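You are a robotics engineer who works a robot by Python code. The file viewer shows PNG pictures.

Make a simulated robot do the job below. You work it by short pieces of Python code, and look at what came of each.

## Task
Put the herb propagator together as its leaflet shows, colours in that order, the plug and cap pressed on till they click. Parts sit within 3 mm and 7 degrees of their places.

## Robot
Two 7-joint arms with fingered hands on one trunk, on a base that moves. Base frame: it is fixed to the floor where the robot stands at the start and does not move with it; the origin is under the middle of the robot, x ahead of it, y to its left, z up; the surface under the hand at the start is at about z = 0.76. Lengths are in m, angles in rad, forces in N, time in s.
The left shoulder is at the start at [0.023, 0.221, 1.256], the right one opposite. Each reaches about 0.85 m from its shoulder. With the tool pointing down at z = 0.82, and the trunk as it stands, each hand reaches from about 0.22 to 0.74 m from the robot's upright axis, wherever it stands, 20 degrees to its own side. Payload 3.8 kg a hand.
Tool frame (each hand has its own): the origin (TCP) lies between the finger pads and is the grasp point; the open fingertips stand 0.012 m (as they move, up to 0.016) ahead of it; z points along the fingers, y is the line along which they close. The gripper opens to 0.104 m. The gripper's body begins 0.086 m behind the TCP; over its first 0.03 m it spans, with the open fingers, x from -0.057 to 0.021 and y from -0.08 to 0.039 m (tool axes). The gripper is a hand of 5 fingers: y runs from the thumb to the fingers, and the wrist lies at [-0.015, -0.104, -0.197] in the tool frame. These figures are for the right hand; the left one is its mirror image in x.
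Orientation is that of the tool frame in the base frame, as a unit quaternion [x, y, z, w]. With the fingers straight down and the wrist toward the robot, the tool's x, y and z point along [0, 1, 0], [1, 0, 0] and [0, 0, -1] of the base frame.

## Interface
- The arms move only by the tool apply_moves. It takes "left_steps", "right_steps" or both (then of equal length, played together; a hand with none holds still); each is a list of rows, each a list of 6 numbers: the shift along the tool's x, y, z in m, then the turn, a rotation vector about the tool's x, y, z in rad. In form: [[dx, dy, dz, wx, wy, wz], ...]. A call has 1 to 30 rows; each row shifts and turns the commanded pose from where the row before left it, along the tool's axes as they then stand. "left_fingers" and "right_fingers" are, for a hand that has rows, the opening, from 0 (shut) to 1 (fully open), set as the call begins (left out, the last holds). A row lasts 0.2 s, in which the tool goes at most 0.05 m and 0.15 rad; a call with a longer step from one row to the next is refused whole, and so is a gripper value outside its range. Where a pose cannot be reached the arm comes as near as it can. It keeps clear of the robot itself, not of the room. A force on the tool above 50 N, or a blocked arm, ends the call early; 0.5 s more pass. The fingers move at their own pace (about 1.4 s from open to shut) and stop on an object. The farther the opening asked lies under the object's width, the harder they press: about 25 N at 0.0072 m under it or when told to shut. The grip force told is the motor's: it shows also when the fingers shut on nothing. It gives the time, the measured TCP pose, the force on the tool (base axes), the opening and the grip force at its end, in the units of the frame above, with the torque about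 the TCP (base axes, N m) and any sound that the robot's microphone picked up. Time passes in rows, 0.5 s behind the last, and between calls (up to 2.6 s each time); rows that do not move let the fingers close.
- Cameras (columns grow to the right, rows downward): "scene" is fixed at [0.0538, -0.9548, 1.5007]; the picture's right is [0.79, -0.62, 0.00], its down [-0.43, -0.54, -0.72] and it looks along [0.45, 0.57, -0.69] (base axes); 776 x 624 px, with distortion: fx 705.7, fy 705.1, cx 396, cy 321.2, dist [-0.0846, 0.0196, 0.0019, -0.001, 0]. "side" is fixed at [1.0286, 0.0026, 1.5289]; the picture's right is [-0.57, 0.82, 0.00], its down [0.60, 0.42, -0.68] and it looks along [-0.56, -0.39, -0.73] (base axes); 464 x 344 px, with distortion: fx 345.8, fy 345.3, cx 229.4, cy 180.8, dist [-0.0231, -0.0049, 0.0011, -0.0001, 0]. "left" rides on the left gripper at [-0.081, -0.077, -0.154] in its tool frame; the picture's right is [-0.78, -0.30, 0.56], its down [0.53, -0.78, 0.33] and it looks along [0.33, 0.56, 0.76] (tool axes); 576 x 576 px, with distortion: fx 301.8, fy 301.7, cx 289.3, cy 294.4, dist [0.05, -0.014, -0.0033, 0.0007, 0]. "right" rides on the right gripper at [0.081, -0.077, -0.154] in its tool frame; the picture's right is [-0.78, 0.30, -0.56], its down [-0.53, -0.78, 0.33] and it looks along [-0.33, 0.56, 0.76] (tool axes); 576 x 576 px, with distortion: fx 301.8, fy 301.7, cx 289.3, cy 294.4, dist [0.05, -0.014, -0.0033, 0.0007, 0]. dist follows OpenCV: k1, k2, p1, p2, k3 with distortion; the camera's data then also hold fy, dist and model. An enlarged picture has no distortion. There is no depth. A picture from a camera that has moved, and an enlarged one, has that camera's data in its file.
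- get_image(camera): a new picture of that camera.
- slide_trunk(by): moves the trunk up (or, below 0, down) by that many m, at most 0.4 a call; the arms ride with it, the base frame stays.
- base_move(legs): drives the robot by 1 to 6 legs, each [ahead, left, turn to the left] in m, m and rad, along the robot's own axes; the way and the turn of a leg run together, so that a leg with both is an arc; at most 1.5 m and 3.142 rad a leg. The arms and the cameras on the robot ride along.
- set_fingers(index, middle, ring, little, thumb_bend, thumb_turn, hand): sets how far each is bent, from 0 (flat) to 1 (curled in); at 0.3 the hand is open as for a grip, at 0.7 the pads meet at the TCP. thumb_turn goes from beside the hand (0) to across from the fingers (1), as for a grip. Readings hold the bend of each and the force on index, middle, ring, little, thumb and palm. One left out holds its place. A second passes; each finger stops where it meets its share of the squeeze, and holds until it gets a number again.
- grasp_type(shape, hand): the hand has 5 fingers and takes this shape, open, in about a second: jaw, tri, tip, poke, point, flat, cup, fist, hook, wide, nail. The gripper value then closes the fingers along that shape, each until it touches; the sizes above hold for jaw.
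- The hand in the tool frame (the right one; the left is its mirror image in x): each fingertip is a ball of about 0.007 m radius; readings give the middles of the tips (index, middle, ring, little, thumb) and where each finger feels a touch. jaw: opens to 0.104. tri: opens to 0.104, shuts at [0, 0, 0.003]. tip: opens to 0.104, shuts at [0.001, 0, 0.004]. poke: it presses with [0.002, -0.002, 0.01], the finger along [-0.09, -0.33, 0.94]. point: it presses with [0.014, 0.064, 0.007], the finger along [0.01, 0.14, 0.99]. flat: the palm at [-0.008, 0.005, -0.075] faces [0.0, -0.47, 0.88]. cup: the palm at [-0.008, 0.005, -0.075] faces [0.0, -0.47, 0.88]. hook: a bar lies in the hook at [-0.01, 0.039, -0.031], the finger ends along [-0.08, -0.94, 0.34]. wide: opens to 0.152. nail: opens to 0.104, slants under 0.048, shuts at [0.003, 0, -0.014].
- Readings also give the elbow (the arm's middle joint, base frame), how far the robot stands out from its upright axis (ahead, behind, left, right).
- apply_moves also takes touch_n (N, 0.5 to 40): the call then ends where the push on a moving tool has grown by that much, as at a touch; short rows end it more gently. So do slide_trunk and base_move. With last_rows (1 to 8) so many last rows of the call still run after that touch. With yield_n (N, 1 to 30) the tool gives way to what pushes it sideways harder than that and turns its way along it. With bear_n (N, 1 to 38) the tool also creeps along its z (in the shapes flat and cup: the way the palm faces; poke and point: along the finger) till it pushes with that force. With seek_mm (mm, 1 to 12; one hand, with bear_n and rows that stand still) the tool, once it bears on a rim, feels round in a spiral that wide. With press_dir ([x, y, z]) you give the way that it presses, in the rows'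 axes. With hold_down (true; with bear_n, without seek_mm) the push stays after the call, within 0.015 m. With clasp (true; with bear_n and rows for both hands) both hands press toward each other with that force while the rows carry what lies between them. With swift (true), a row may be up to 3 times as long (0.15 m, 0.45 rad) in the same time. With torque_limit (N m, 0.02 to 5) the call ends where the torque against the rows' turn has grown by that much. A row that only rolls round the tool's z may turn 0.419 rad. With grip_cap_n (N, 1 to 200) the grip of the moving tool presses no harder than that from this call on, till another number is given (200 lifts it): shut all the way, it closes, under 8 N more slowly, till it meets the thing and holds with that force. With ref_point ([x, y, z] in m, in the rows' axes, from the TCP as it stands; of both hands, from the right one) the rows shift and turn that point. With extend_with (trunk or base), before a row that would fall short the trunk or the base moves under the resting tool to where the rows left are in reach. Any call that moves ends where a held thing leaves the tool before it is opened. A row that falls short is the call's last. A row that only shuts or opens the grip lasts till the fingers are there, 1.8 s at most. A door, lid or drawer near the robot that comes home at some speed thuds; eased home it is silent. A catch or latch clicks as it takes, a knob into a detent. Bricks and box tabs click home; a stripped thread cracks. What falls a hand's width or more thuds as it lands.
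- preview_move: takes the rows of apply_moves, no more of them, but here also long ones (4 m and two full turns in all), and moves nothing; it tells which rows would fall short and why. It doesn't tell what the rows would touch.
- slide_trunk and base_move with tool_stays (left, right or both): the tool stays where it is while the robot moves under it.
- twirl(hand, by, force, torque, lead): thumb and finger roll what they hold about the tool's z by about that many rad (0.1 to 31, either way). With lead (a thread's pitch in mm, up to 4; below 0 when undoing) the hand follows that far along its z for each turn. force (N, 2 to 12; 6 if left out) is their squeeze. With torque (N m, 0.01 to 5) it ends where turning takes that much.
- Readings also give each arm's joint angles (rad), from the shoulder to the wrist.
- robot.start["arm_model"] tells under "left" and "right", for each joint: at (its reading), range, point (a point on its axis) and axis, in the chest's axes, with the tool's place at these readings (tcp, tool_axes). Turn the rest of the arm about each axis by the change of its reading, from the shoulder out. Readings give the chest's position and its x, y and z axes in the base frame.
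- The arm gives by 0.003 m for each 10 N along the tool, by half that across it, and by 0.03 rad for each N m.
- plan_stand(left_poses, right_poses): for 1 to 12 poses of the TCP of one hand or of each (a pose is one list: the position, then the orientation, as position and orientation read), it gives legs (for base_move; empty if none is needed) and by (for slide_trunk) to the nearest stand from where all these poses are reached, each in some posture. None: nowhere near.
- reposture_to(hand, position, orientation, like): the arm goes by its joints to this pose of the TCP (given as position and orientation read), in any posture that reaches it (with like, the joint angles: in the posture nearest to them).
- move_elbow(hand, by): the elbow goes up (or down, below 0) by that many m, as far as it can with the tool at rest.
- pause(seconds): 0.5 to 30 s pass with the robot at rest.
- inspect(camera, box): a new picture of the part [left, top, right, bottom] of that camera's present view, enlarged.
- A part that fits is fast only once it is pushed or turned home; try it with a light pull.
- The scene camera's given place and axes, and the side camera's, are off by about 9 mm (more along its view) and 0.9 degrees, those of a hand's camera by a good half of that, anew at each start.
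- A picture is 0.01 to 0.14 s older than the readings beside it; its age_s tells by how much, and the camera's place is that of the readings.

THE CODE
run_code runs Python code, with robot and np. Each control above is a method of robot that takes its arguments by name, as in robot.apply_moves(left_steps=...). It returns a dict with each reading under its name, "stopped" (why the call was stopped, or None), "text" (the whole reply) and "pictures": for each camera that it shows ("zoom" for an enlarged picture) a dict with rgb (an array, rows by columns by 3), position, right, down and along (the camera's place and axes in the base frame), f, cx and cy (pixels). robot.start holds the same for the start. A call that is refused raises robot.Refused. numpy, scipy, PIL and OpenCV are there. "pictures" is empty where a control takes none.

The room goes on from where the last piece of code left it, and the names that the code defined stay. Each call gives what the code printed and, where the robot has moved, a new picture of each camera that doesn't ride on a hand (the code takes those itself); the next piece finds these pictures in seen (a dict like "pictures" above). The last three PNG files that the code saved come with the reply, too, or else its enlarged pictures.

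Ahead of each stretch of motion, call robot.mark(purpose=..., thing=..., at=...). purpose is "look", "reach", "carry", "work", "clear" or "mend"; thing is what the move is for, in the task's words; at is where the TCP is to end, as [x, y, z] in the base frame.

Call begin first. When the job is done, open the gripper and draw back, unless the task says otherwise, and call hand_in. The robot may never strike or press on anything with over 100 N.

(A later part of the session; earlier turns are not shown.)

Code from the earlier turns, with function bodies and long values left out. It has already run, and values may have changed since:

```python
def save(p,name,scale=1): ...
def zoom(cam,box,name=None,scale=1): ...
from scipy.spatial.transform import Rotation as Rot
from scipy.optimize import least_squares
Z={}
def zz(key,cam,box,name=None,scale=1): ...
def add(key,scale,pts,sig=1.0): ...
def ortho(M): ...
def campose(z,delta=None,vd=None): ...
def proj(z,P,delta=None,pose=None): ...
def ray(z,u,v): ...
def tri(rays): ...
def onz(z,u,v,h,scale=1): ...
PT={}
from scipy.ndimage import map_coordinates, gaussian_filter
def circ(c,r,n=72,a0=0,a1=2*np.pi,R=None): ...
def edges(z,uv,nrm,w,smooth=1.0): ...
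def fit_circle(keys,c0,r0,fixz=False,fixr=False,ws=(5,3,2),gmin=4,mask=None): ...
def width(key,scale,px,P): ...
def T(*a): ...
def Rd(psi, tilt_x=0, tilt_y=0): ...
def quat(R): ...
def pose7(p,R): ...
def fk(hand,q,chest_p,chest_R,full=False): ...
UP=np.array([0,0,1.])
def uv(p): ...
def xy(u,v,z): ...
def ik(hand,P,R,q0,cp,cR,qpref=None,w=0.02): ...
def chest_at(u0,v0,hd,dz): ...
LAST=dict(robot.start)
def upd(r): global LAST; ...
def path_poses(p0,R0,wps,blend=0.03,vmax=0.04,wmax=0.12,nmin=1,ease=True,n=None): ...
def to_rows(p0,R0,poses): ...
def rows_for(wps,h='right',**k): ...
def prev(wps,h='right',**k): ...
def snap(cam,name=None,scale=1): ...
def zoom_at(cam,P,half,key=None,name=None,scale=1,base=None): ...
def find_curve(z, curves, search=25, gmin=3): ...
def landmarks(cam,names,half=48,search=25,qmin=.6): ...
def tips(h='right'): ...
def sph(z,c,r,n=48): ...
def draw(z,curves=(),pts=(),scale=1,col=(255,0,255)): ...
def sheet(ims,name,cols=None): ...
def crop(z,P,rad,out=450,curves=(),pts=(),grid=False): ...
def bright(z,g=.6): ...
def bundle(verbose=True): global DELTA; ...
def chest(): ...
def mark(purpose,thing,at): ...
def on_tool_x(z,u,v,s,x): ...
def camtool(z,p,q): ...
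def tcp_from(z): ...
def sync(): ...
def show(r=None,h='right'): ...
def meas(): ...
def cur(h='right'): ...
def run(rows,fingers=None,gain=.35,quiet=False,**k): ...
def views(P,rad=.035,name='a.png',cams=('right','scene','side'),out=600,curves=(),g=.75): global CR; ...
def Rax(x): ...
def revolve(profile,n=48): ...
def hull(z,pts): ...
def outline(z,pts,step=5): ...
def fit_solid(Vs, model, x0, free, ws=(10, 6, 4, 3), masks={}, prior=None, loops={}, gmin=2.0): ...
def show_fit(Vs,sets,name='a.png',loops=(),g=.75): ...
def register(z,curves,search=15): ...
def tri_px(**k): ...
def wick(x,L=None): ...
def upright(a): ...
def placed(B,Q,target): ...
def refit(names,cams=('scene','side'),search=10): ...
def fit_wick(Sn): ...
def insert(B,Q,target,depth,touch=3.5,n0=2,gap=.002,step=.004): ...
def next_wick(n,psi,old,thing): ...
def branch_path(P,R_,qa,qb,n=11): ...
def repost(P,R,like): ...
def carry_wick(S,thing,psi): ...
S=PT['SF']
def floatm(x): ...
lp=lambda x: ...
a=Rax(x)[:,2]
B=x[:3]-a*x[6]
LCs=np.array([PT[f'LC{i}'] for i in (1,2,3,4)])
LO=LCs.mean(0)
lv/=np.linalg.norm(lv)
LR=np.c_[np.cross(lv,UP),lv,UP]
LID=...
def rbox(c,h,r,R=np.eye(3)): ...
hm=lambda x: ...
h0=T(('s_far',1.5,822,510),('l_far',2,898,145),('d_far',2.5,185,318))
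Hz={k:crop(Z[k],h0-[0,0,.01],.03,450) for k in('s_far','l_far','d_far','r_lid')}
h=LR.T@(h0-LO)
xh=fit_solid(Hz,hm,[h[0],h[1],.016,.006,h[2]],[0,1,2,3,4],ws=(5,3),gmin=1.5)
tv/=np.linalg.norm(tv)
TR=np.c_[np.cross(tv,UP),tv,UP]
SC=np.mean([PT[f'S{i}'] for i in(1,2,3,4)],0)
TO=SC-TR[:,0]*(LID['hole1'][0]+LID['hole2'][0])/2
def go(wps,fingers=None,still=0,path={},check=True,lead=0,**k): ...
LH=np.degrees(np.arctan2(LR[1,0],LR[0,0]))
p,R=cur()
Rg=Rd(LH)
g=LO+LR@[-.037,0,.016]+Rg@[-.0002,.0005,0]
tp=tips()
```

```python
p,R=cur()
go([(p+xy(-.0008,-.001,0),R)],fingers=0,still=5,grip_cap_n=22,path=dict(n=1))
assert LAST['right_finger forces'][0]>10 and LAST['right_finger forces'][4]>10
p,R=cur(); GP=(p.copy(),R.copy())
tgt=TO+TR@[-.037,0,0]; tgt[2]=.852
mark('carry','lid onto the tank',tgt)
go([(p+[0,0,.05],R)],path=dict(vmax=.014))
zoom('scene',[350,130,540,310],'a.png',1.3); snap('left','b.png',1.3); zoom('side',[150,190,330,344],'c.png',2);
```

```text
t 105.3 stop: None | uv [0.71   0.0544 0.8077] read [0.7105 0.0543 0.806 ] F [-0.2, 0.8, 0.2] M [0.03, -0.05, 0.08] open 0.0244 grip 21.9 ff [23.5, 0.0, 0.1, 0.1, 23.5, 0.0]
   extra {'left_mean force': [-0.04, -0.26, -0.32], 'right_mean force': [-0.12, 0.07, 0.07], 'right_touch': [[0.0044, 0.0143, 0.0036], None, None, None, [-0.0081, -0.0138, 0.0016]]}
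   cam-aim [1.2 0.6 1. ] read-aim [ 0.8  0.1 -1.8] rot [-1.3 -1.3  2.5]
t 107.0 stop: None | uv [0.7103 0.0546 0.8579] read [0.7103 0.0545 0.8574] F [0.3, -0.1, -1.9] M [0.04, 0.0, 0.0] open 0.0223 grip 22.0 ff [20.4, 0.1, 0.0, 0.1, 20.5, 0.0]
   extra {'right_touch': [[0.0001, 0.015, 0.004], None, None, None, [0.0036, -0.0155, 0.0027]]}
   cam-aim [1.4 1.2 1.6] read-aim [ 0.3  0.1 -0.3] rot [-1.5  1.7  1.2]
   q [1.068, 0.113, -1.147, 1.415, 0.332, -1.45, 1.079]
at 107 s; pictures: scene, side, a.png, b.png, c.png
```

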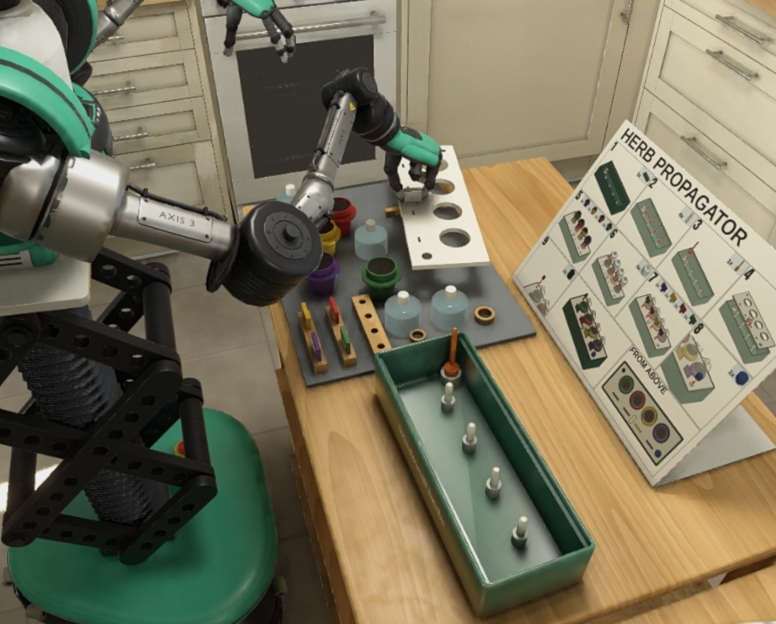

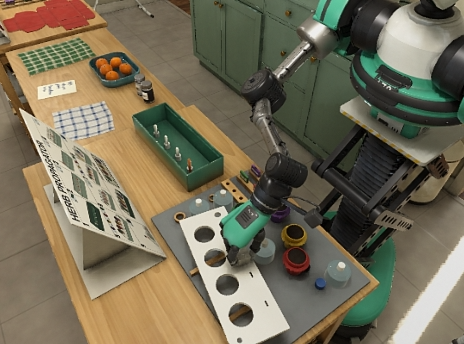

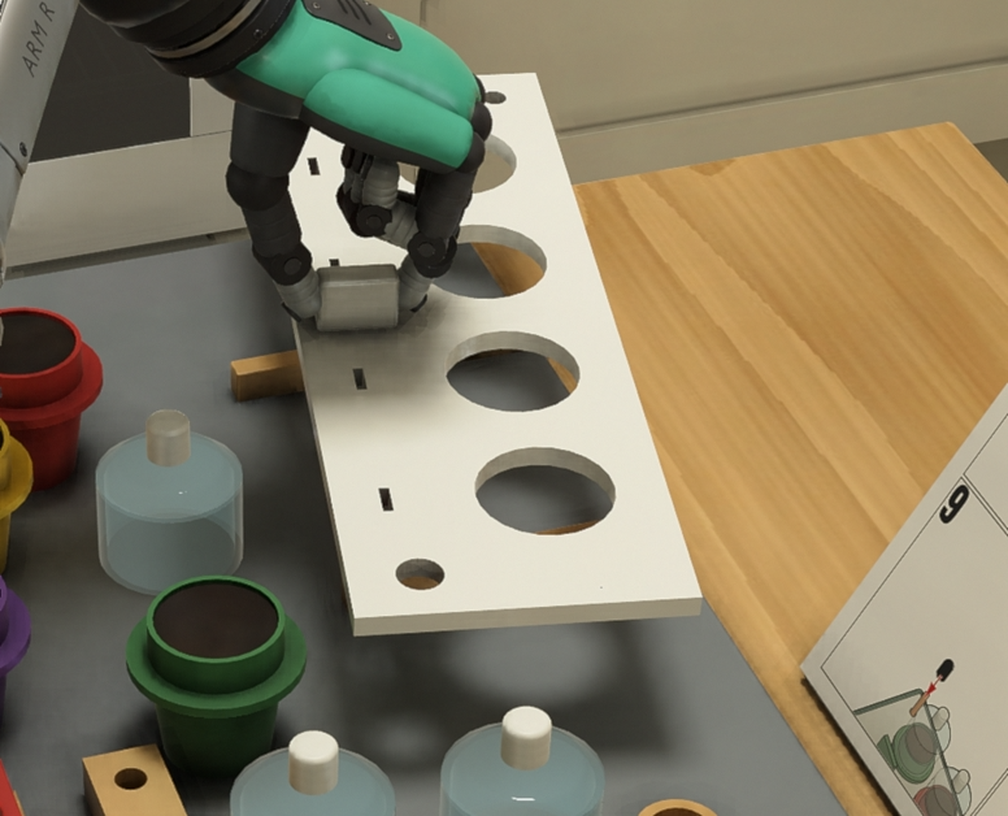

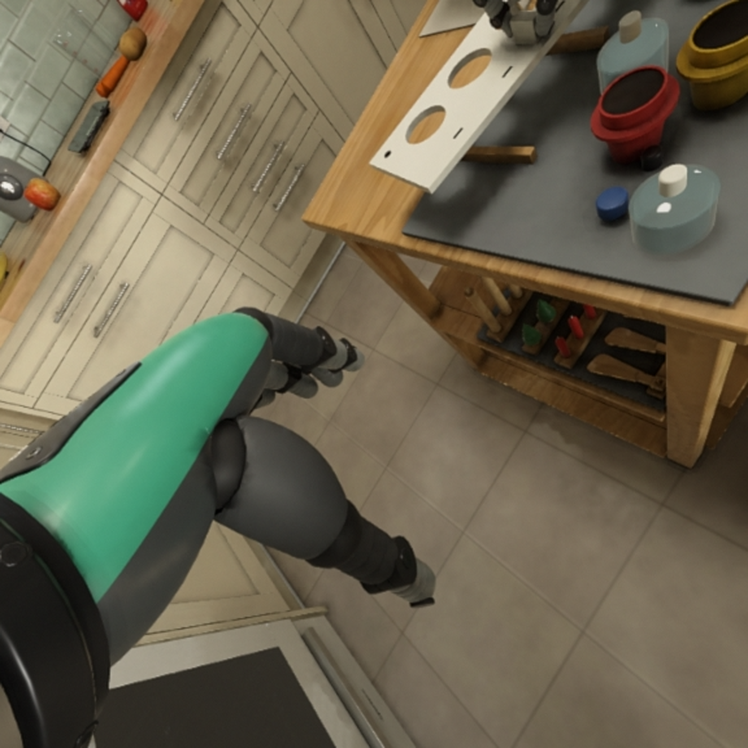

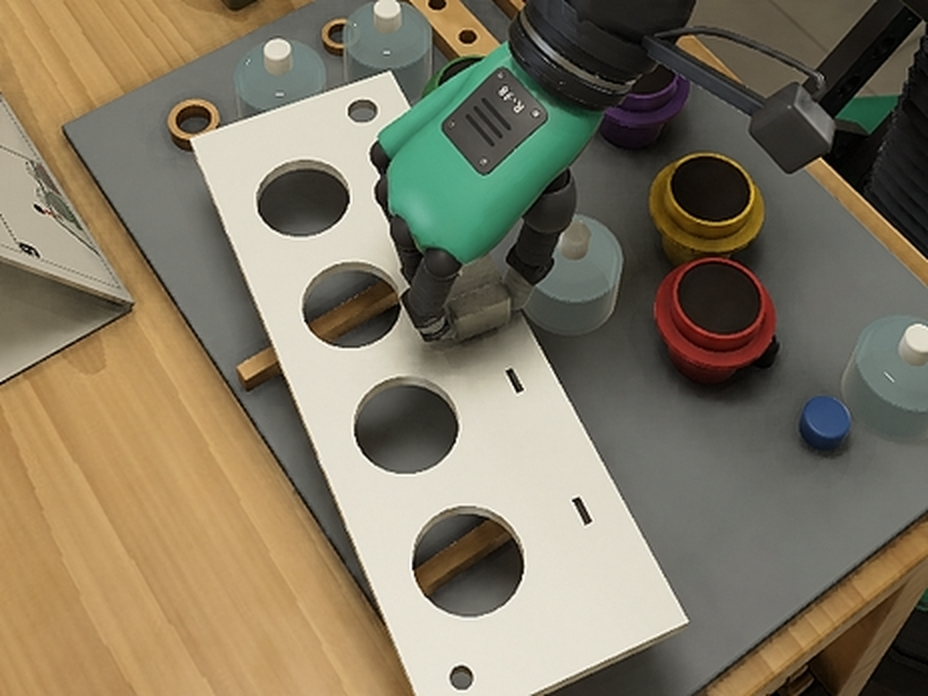

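```python
def zc(cam,box,name=None,scale=1):
    z=zoom(cam,box,name,scale); z['cam']=cam; return z
za=zc('scene',[350,130,540,310]); zb=zc('side',[150,190,330,344])
HOLES=[(.016,.1053),(.016,.0351),(.016,-.0351),(.016,-.1053)]
SLOTS=[(-.040,.1053),(-.040,.0351),(-.040,-.0351),(-.040,-.1053)]
def rect(c,hx,hy,n=12):
    t=np.linspace(-.85,.85,n); return np.array([(c[0]+hx*a,c[1]-hy,0) for a in t]+[(c[0]+hx,c[1]+hy*a,0) for a in t]+[(c[0]-hx*a,c[1]+hy,0) for a in t]+[(c[0]-hx,c[1]-hy*a,0) for a in t])
LIDLOOPS=[circ([*h,0],.0246,48) for h in HOLES]+[circ([-.034,-.1461,0],.00828,24),circ([.039,.1491,0],.0048,24),rect((0,0),.059,.1665,40)]
def lidR(x): return Rot.from_rotvec(x[3:6]).as_matrix()@TR
def lidloops(x): return [l@lidR(x).T+x[:3] for l in LIDLOOPS]
def fit_lid(Vs,x0,ws=(8,5,3,2)):
    return fit_solid(Vs,lambda x:[],x0,[0,1,2,3,4,5],ws=ws,loops={c:lidloops for c in Vs},gmin=4)
def lid_report(x):
    print('lid in tank frame: mm',(TR.T@(x[:3]-TO)*1000).round(2),'deg (about depth, length, up)',np.degrees(TR.T@x[3:6]).round(2))
C={'LC1':(-.059,-.1665,0),'LC2':(.059,-.1665,0),'LC3':(-.059,.1665,0),'LC4':(.059,.1665,0)}
ob=[(za,'LC1',355/1.3,617/1.3),(za,'LC2',701/1.3,597/1.3),(za,'LC4',536/1.3,73/1.3),(zb,'LC1',391/2,71/2),(zb,'LC2',191/2,139/2),(zb,'LC3',688/2,622/2)]
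s=least_squares(lambda x:np.concatenate([proj(z,lidR(x)@C[n]+x[:3])-[u-.5,v-.5] for z,n,u,v in ob]),np.r_[LO+[0,0,.05],0,0,0]); print(s.fun.round(1))
xl=fit_lid(dict(a=za,b=zb),s.x); lid_report(xl)
sheet([draw(za,lidloops(xl),scale=1.1),draw(zb,lidloops(xl),scale=2)],'a.png')
snap('right','b.png',1.6)
P=xy(.57,.16,.785)
sheet([draw(bright(zoom_at('left',P,70)),scale=1.2),draw(bright(zoom_at('side',P,45)),scale=1.9)],'c.png')
```

```text
[-0.7 -0.   0.6 -0.1  0.4  0.2 -0.1  0.5 -0.2  0.2  0.6 -0.5]
fit: inliers 0.98 658
lid in tank frame: mm [142.95 468.9  842.97] deg (about depth, length, up) [  1.65   0.29 -13.6 ]
at 107 s; pictures: a.png, b.png, c.png
```

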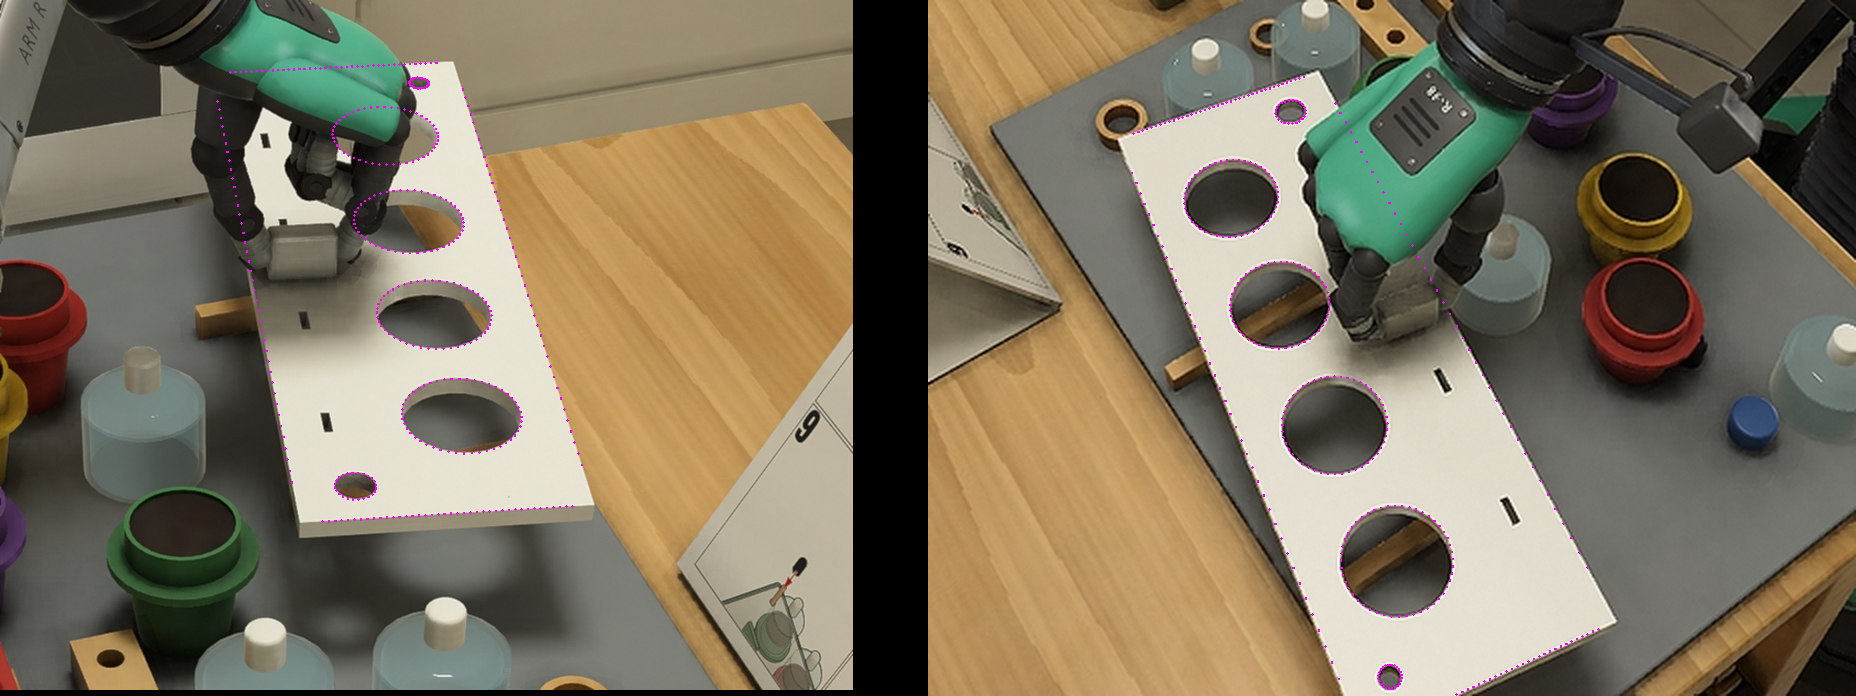

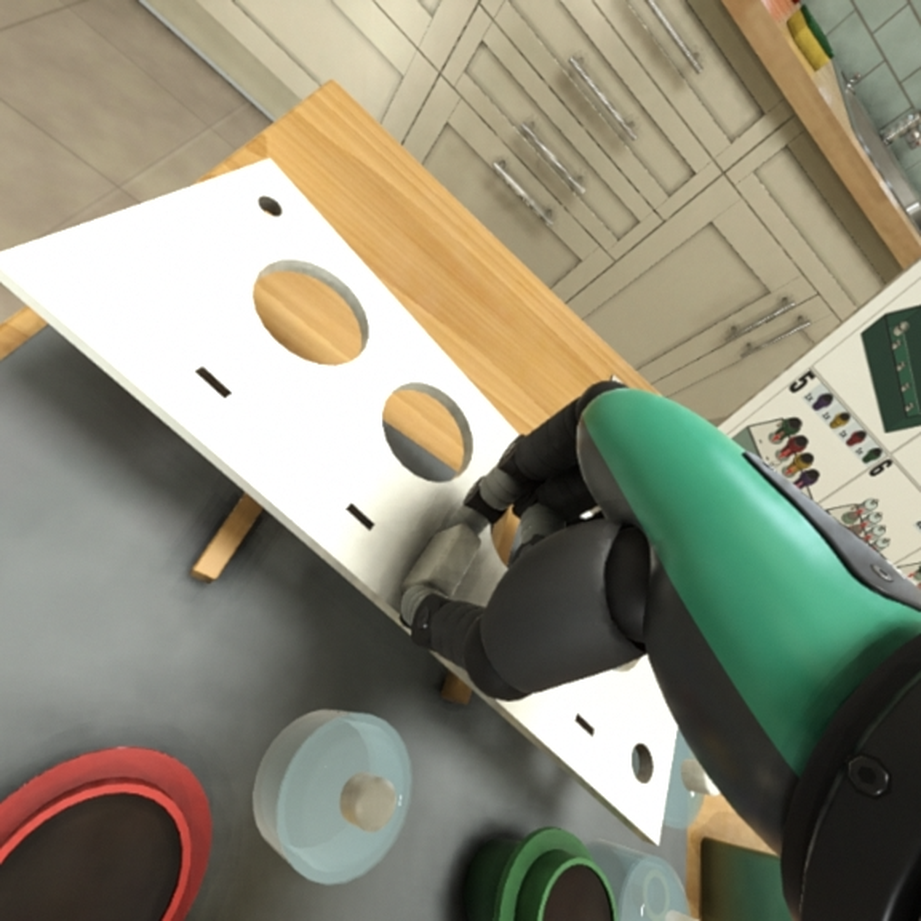

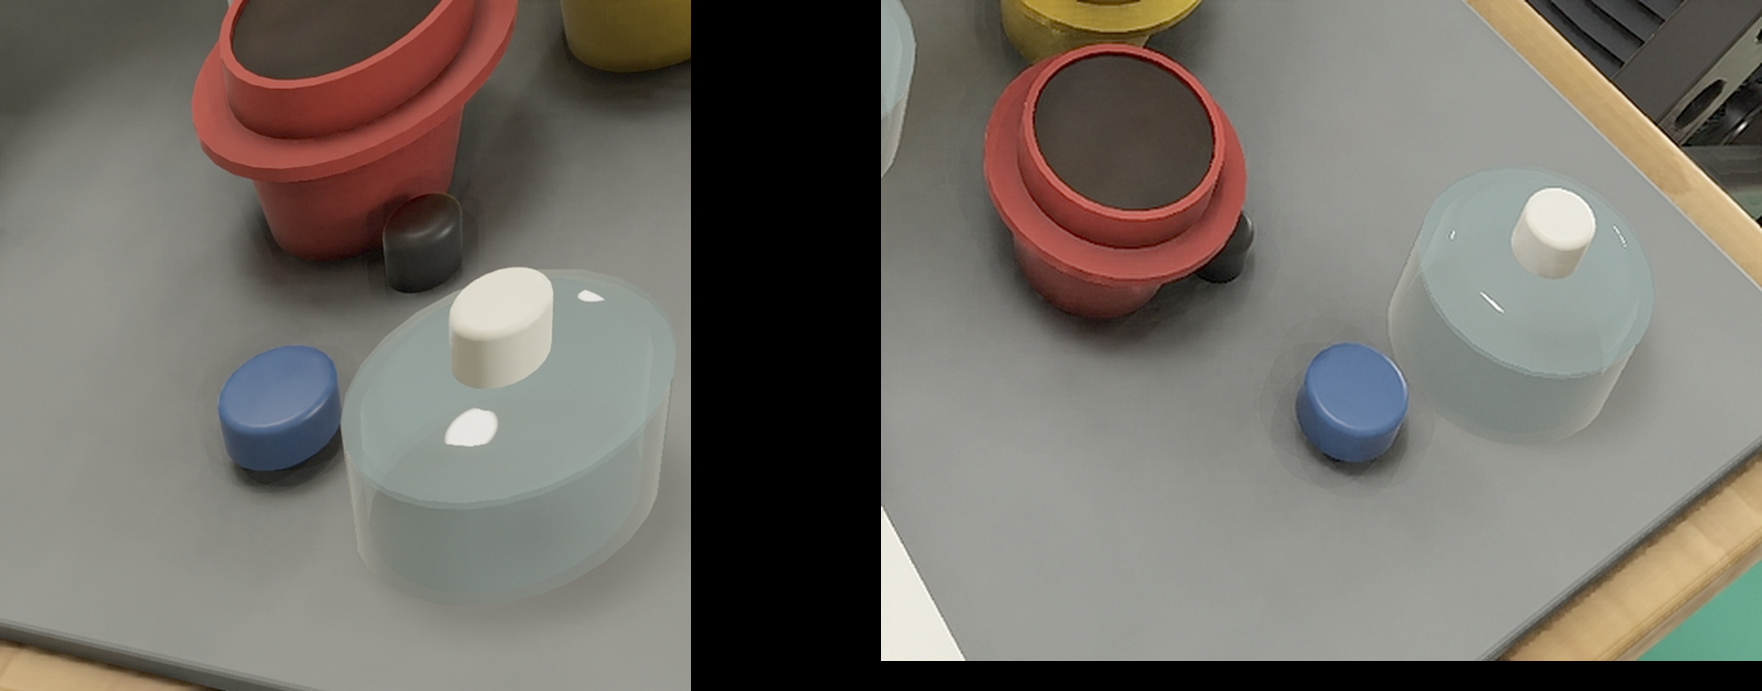

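```python
mark('mend','lid: ease the squeeze so it hangs straight',cur()[0])
r=go([],still=5,grip_cap_n=12); print(r['right_fingertips'])
def look_lid(x0,rough=None):
    p=x0[:3]; 
    Vs={}
    for nm,cam,off,half in (('s1','scene',-.09,105),('s2','scene',.09,105),('d1','side',-.09,55),('d2','side',.09,55)):
        Vs[nm]=zoom_at(cam,p+lidR(x0)@[0,off,0],half)
    return Vs
def score_lid(Vs,x,G):
    sc=0
    for c,z in Vs.items():
        H,W=z['rgb'].shape[:2]
        for l in lidloops(x):
            u=proj(z,l); tg=np.roll(u,-1,0)-np.roll(u,1,0); n=np.c_[tg[:,1],-tg[:,0]]; n/=np.linalg.norm(n,axis=1)[:,None]
            ok=(u[:,0]>0)&(u[:,1]>0)&(u[:,0]<W-1)&(u[:,1]<H-1); u=u[ok].round().astype(int); n=n[ok]
            sc+=np.minimum(np.abs(G[c][1][u[:,1],u[:,0]]*n[:,0]+G[c][0][u[:,1],u[:,0]]*n[:,1]),8).sum()
    return sc
def find_lid(xg,piv,yaws,name='a.png'):
    Vs=look_lid(xg); G={c:np.gradient(gaussian_filter(z['rgb'].astype(float).mean(2),3)) for c,z in Vs.items()}
    best=[]
    for yw in yaws:
      for rx in(-2,-1,0,1,2):
        Q=Rot.from_rotvec(TR@np.radians([rx,0,yw])); x=np.r_[piv+Q.apply(xg[:3]-piv),(Q*Rot.from_rotvec(xg[3:])).as_rotvec()]; best.append((score_lid(Vs,x,G),x))
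    x=fit_lid(Vs,max(best,key=lambda b:b[0])[1],ws=(10,6,3,2)); lid_report(x)
    sheet([draw(z,lidloops(x),scale=1 if c[0]=='s' else 1.65) for c,z in Vs.items()],name,2); return x
xl=find_lid(xl,cur()[0],np.arange(-4,24,1.))
```

```text
t 108.5 stop: None | uv [0.7103 0.0546 0.8579] read [0.7102 0.0547 0.8571] F [0.6, -0.8, -1.7] M [0.05, 0.03, -0.02] open 0.0262 grip 12.0 ff [10.8, 0.0, 0.1, 0.0, 10.8, 0.0]
   extra {'left_mean force': [-0.07, 0.0, 0.07], 'right_mean force': [-0.11, 0.12, -1.66], 'right_touch': [[0.0001, 0.015, 0.0036], None, None, None, [-0.0001, -0.0148, 0.0028]]}
   cam-aim [1.1 1.  1. ] read-aim [-0.1  0.1 -0.8] rot [-1.5  1.8  1.4]
[[0.0004, 0.019, 0.0042], [-0.009, -0.0021, -0.059], [-0.0254, -0.004, -0.0657], [-0.0374, -0.0064, -0.0714], [0.0003, -0.0212, 0.0032]]
fit: inliers 0.97 917
lid in tank frame: mm [143.4  472.8  842.61] deg (about depth, length, up) [-0.04  0.4  -3.85]
at 108 s; pictures: scene, side, a.png
```

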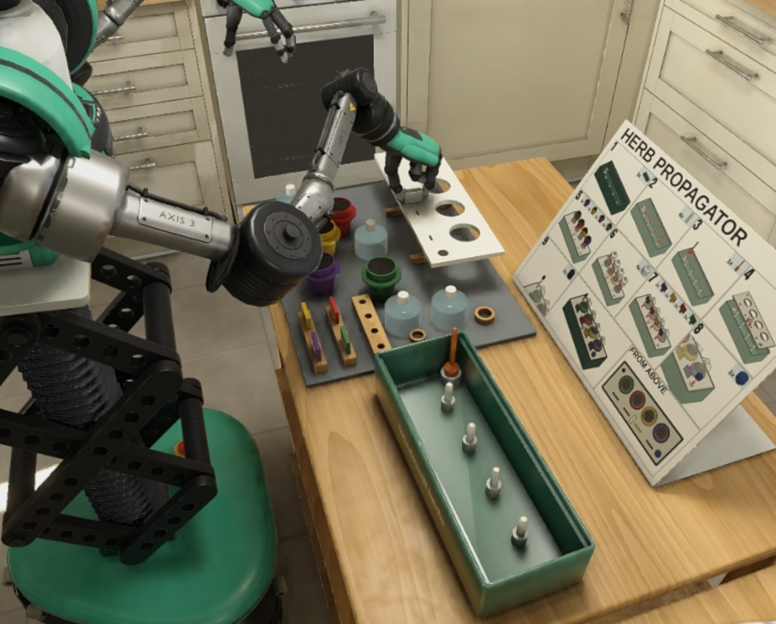

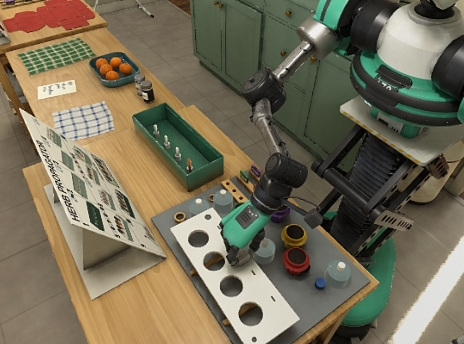

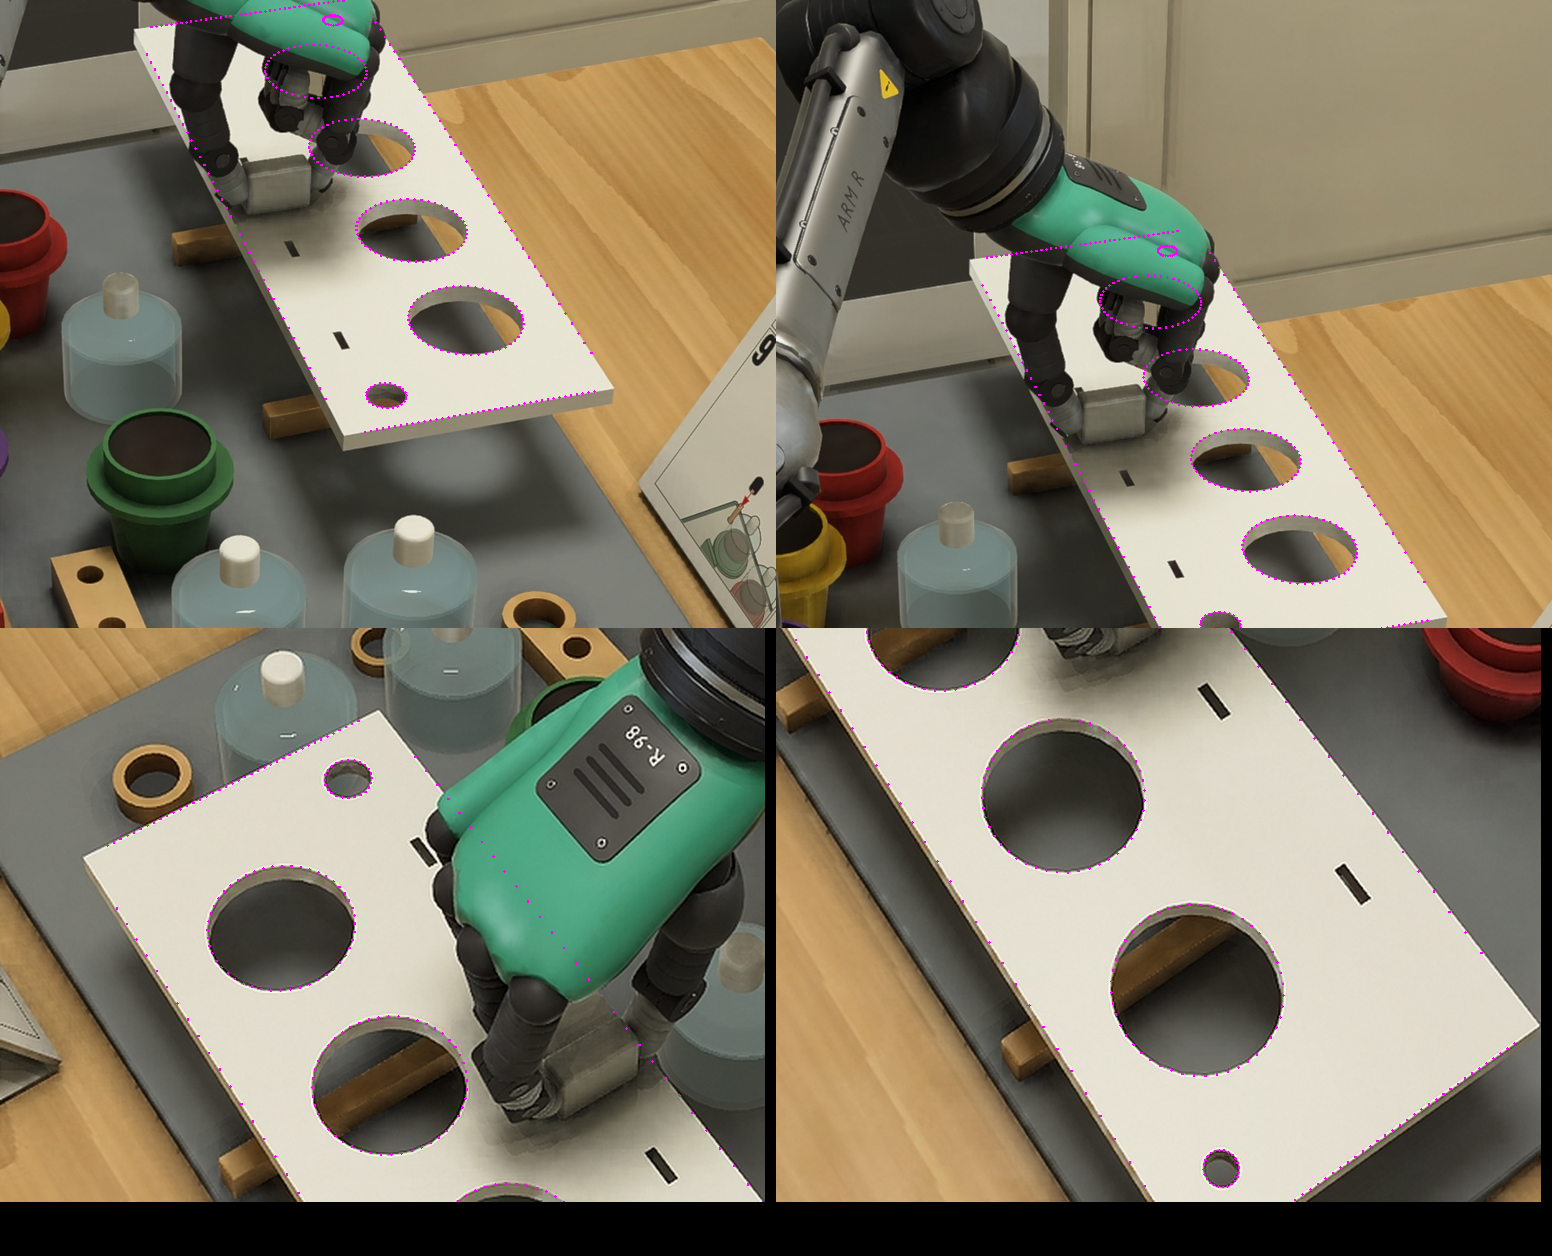

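```python
def lid_target(x,top):
    Q=TR@lidR(x).T; return placed(x[:3],Q,TO+UP*top)
p,R=cur(); pa,Ra=lid_target(xl,.884)
mark('carry','lid onto the tank',pa-[0,0,.048])
go([(np.r_[p[:2],.925],R),(np.r_[pa[:2],.925],Ra),(pa,Ra)],path=dict(vmax=.025,blend=.05))
xl=find_lid(np.r_[TO+UP*.884,0,0,0],cur()[0],np.arange(-4,4.1,.5))
```

```text
t 114.0 stop: None | uv [ 0.5867 -0.4261  0.8996] read [ 0.586  -0.426   0.8995] F [-0.1, 0.3, -1.6] M [0.04, 0.0, 0.02] open 0.0253 grip 11.9 ff [10.5, 0.1, 0.0, 0.0, 10.5, 0.1]
   extra {'right_touch': [[0.0002, 0.0144, 0.0042], None, None, None, [-0.0012, -0.0155, 0.0023]]}
   cam-aim [0.5 0.6 2.4] read-aim [-0.8  0.3  0.4] rot [ 1.1  2.  -2.7]
   q [0.532, 1.812, -0.785, 2.063, 1.285, -0.55, 0.501]
fit: inliers 0.99 987
lid in tank frame: mm [ -0.38   0.49 883.16] deg (about depth, length, up) [-0.21  1.31  2.48]
at 114 s; pictures: scene, side, a.png
```

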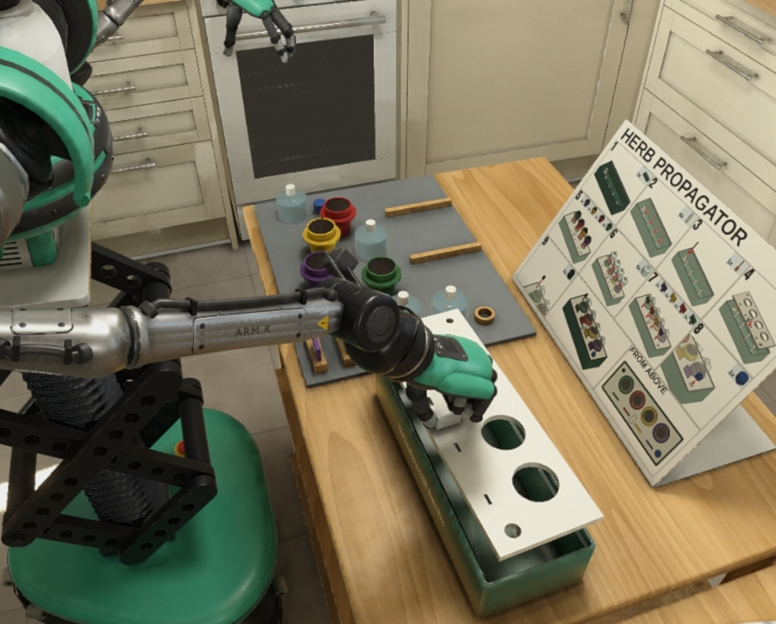

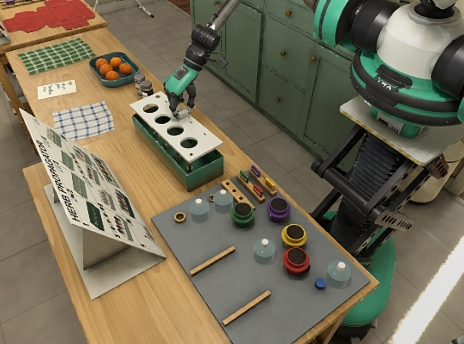

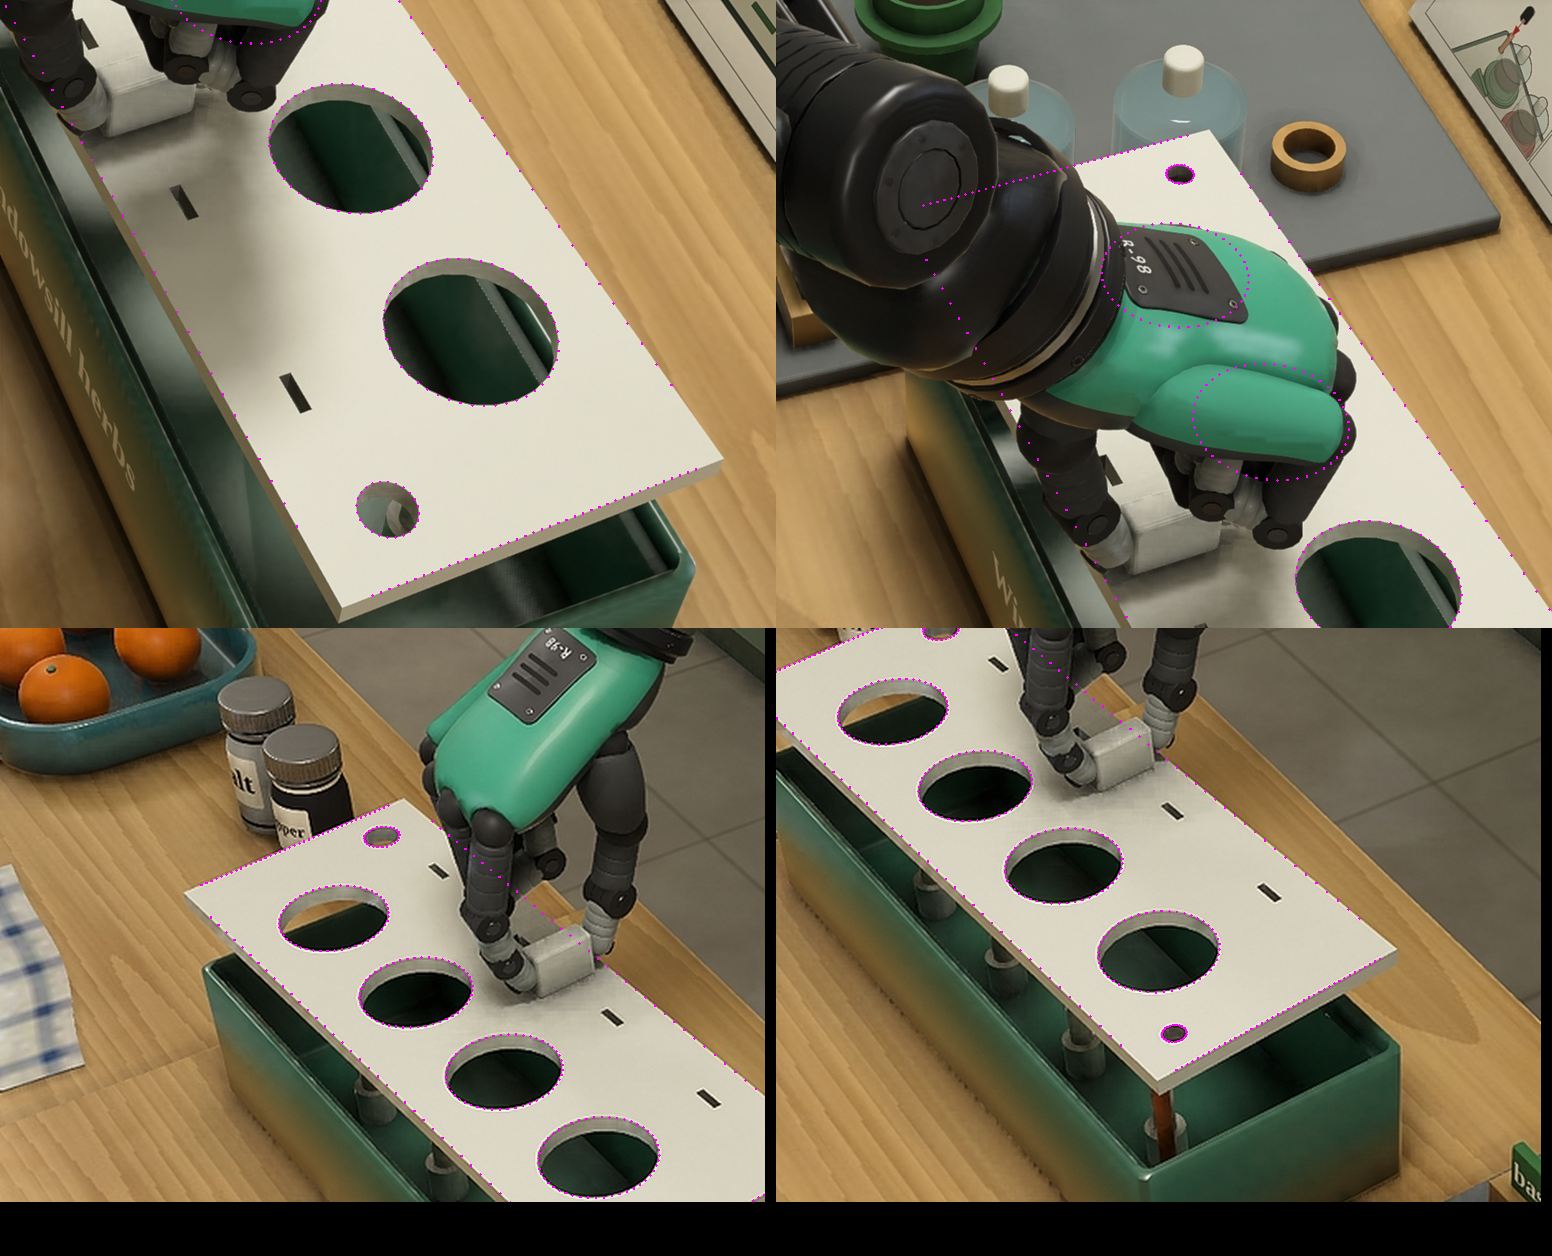

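```python
zs=zoom_at('scene',PT['SF']+[0,0,.04],64.7); zd=zoom_at('side',PT['SF']+[0,0,.06],38.7)
c_,d_=ray(zs,401,173)
cands=[c_+d_*(h-c_[2])/d_[2] for h in(.866,.868,.870)]
for c in cands: print(TR.T@(c-TO))
foot=PT['SF']-[0,0,.016]
zdc=crop(zd,PT['SF']+[0,0,.065],.025,600)
draw(bright(zdc),[np.array([foot+(c-foot)*t for t in np.linspace(.5,1,30)]) for c in cands]).save('b.png')
pa,Ra=lid_target(xl,.8795)
go([(pa,Ra)],path=dict(n=5),still=1)
xl=find_lid(np.r_[TO+UP*.8795,0,0,0],cur()[0],np.arange(-2,2.1,.5))
print('rod hole',TR.T@(lidR(xl)@[.039,.1491,-.007]+xl[:3]-TO))
```

```text
[0.0399 0.1501 0.866 ]
[0.039  0.1482 0.868 ]
[0.038  0.1464 0.87  ]
t 115.6 stop: None | uv [ 0.5866 -0.4252  0.8952] read [ 0.5873 -0.4249  0.895 ] F [-0.6, -0.1, -1.4] M [-0.01, 0.05, 0.03] open 0.0262 grip 12.4 ff [10.9, 0.0, 0.1, 0.0, 11.0, 0.0]
   extra {'right_touch': [[0.0, 0.0145, 0.0037], None, None, None, [-0.0009, -0.015, 0.0031]]}
   cam-aim [-0.9 -0.9  0.6] read-aim [ 0.6  0.1 -0.1] rot [-3.1  2.5 -0.8]
   q [0.538, 1.813, -0.815, 2.084, 1.164, -0.529, 0.641]
fit: inliers 0.99 1010
lid in tank frame: mm [ -0.61  -0.85 878.62] deg (about depth, length, up) [ 0.56  0.81 -2.14]
rod hole [0.0438 0.1467 0.8725]
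at 116 s; pictures: scene, side, b.png, a.png
```

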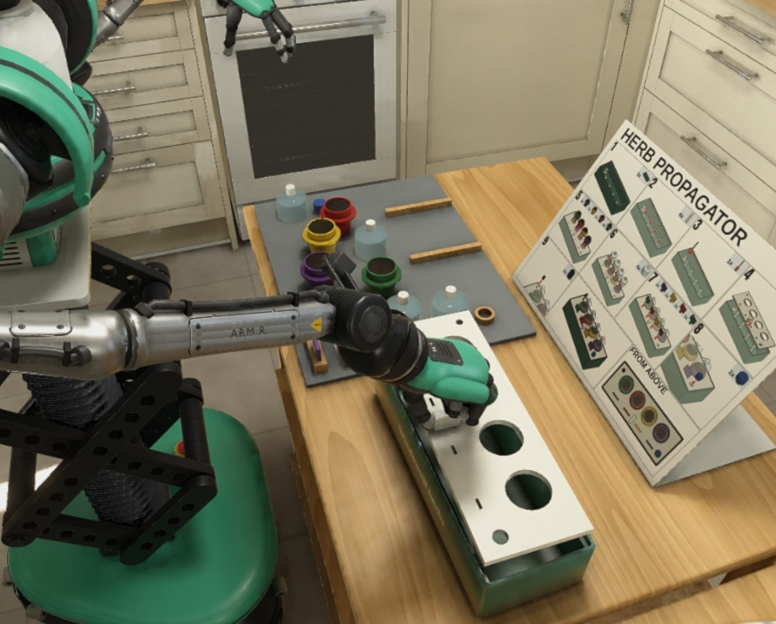

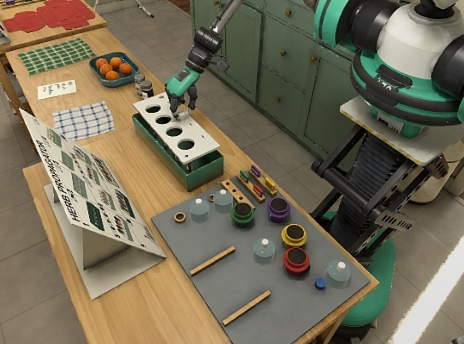

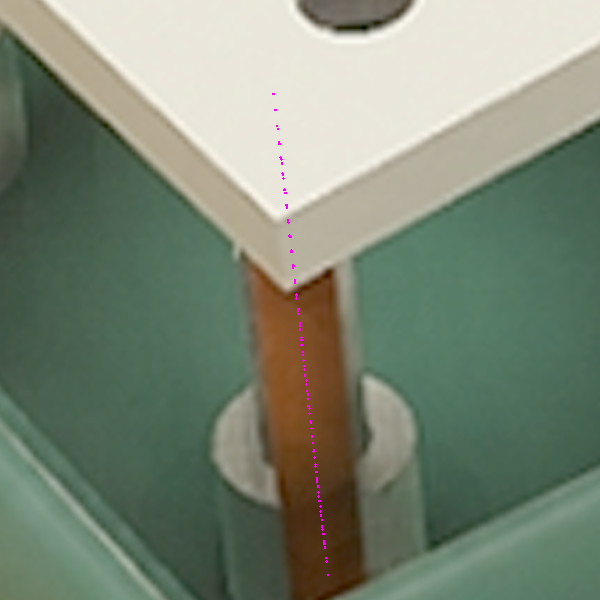

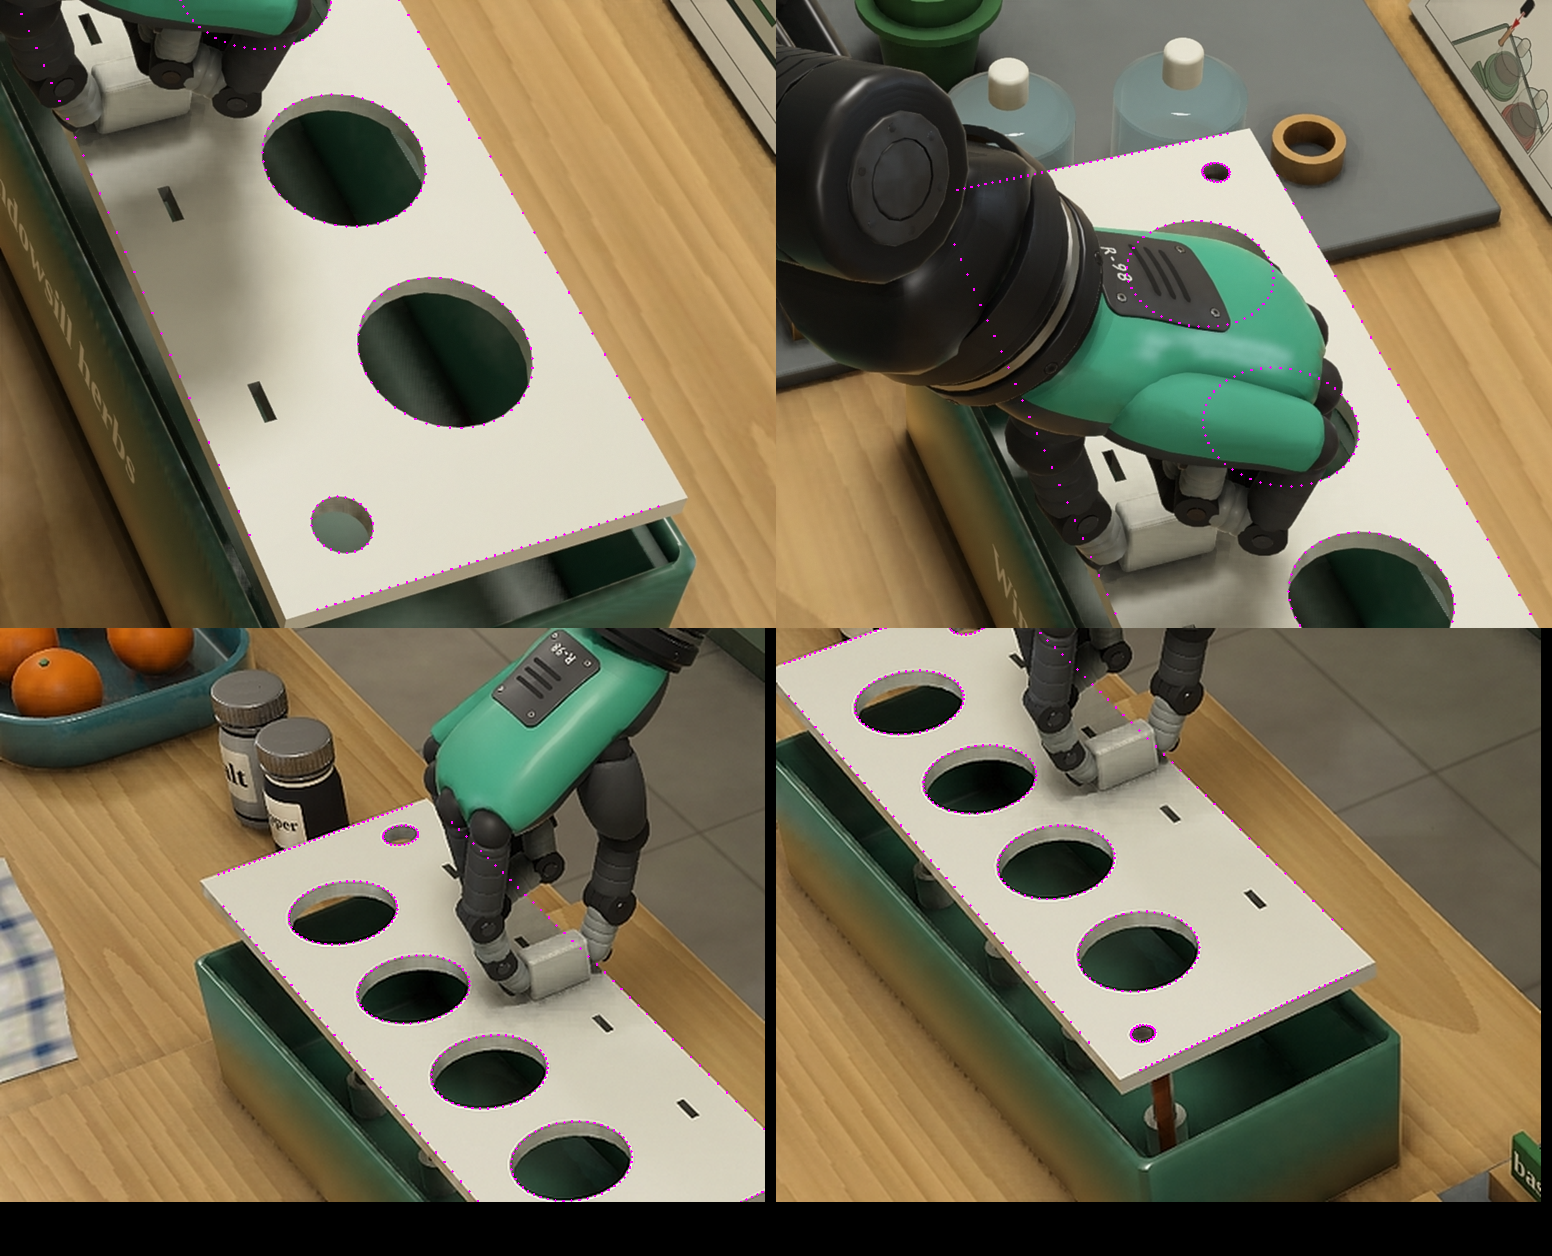

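```python
def quick_lid(xg,yaws=np.arange(-3,3.1,.5),verbose=True):
    Vs=dict(d=zoom_at('side',xg[:3],85),s=zoom_at('scene',xg[:3]+TR@[0,-.09,0],105))
    G={c:np.gradient(gaussian_filter(z['rgb'].astype(float).mean(2),2)) for c,z in Vs.items()}; piv=cur()[0]; best=[]
    for yw in yaws:
      for rx in(-.7,0,.7):
        Q=Rot.from_rotvec(TR@np.radians([rx,0,yw])); x=np.r_[piv+Q.apply(xg[:3]-piv),(Q*Rot.from_rotvec(xg[3:])).as_rotvec()]; best.append((score_lid(Vs,x,G),x))
    x=fit_lid(Vs,max(best,key=lambda b:b[0])[1],ws=(6,3,2))
    if verbose: lid_report(x); print('  ages',[z['age_s'] for z in Vs.values()])
    return x
x=quick_lid(xl)
for i in range(4):
    r=robot.pause(seconds=.5); print(r['t'],r['right_touch'],r['right_finger forces']); x=quick_lid(x)
```

```text
fit: inliers 0.98 559
lid in tank frame: mm [ -0.74  -1.02 878.72] deg (about depth, length, up) [ 0.51  0.65 -2.16]
  ages [0.085, 0.101]
116.1 [[0.0004, 0.014, 0.0039], None, None, None, [-0.0006, -0.0154, 0.003]] [11.0, 0.0, 0.0, 0.0, 11.0, 0.0]
fit: inliers 0.99 563
lid in tank frame: mm [ -0.44  -1.26 878.92] deg (about depth, length, up) [ 0.42  0.64 -2.18]
  ages [0.061, 0.076]
116.6 [[0.0005, 0.0142, 0.0033], None, None, None, [-0.0006, -0.015, 0.0035]] [11.0, 0.1, 0.0, 0.1, 11.0, 0.0]
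fit: inliers 0.98 564
lid in tank frame: mm [ -0.44  -1.21 878.88] deg (about depth, length, up) [ 0.38  0.68 -2.18]
  ages [0.103, 0.051]
117.1 [[-0.0007, 0.0152, 0.0034], None, None, None, [-0.0008, -0.0156, 0.0029]] [10.6, 0.0, 0.0, 0.0, 10.6, 0.1]
fit: inliers 0.98 568
lid in tank frame: mm [ -0.53  -0.51 878.87] deg (about depth, length, up) [-0.03  0.55  0.18]
  ages [0.078, 0.093]
117.7 [[0.0005, 0.0145, 0.0046], None, None, None, [-0.0005, -0.0149, 0.0024]] [10.6, 0.0, 0.0, 0.0, 10.7, 0.1]
fit: inliers 0.97 562
lid in tank frame: mm [ -0.41  -0.84 879.03] deg (about depth, length, up) [-0.12  0.41 -0.55]
  ages [0.053, 0.068]
at 118 s; pictures: scene, side, 370_zoom.png, 373_zoom.png, 375_zoom.png
```

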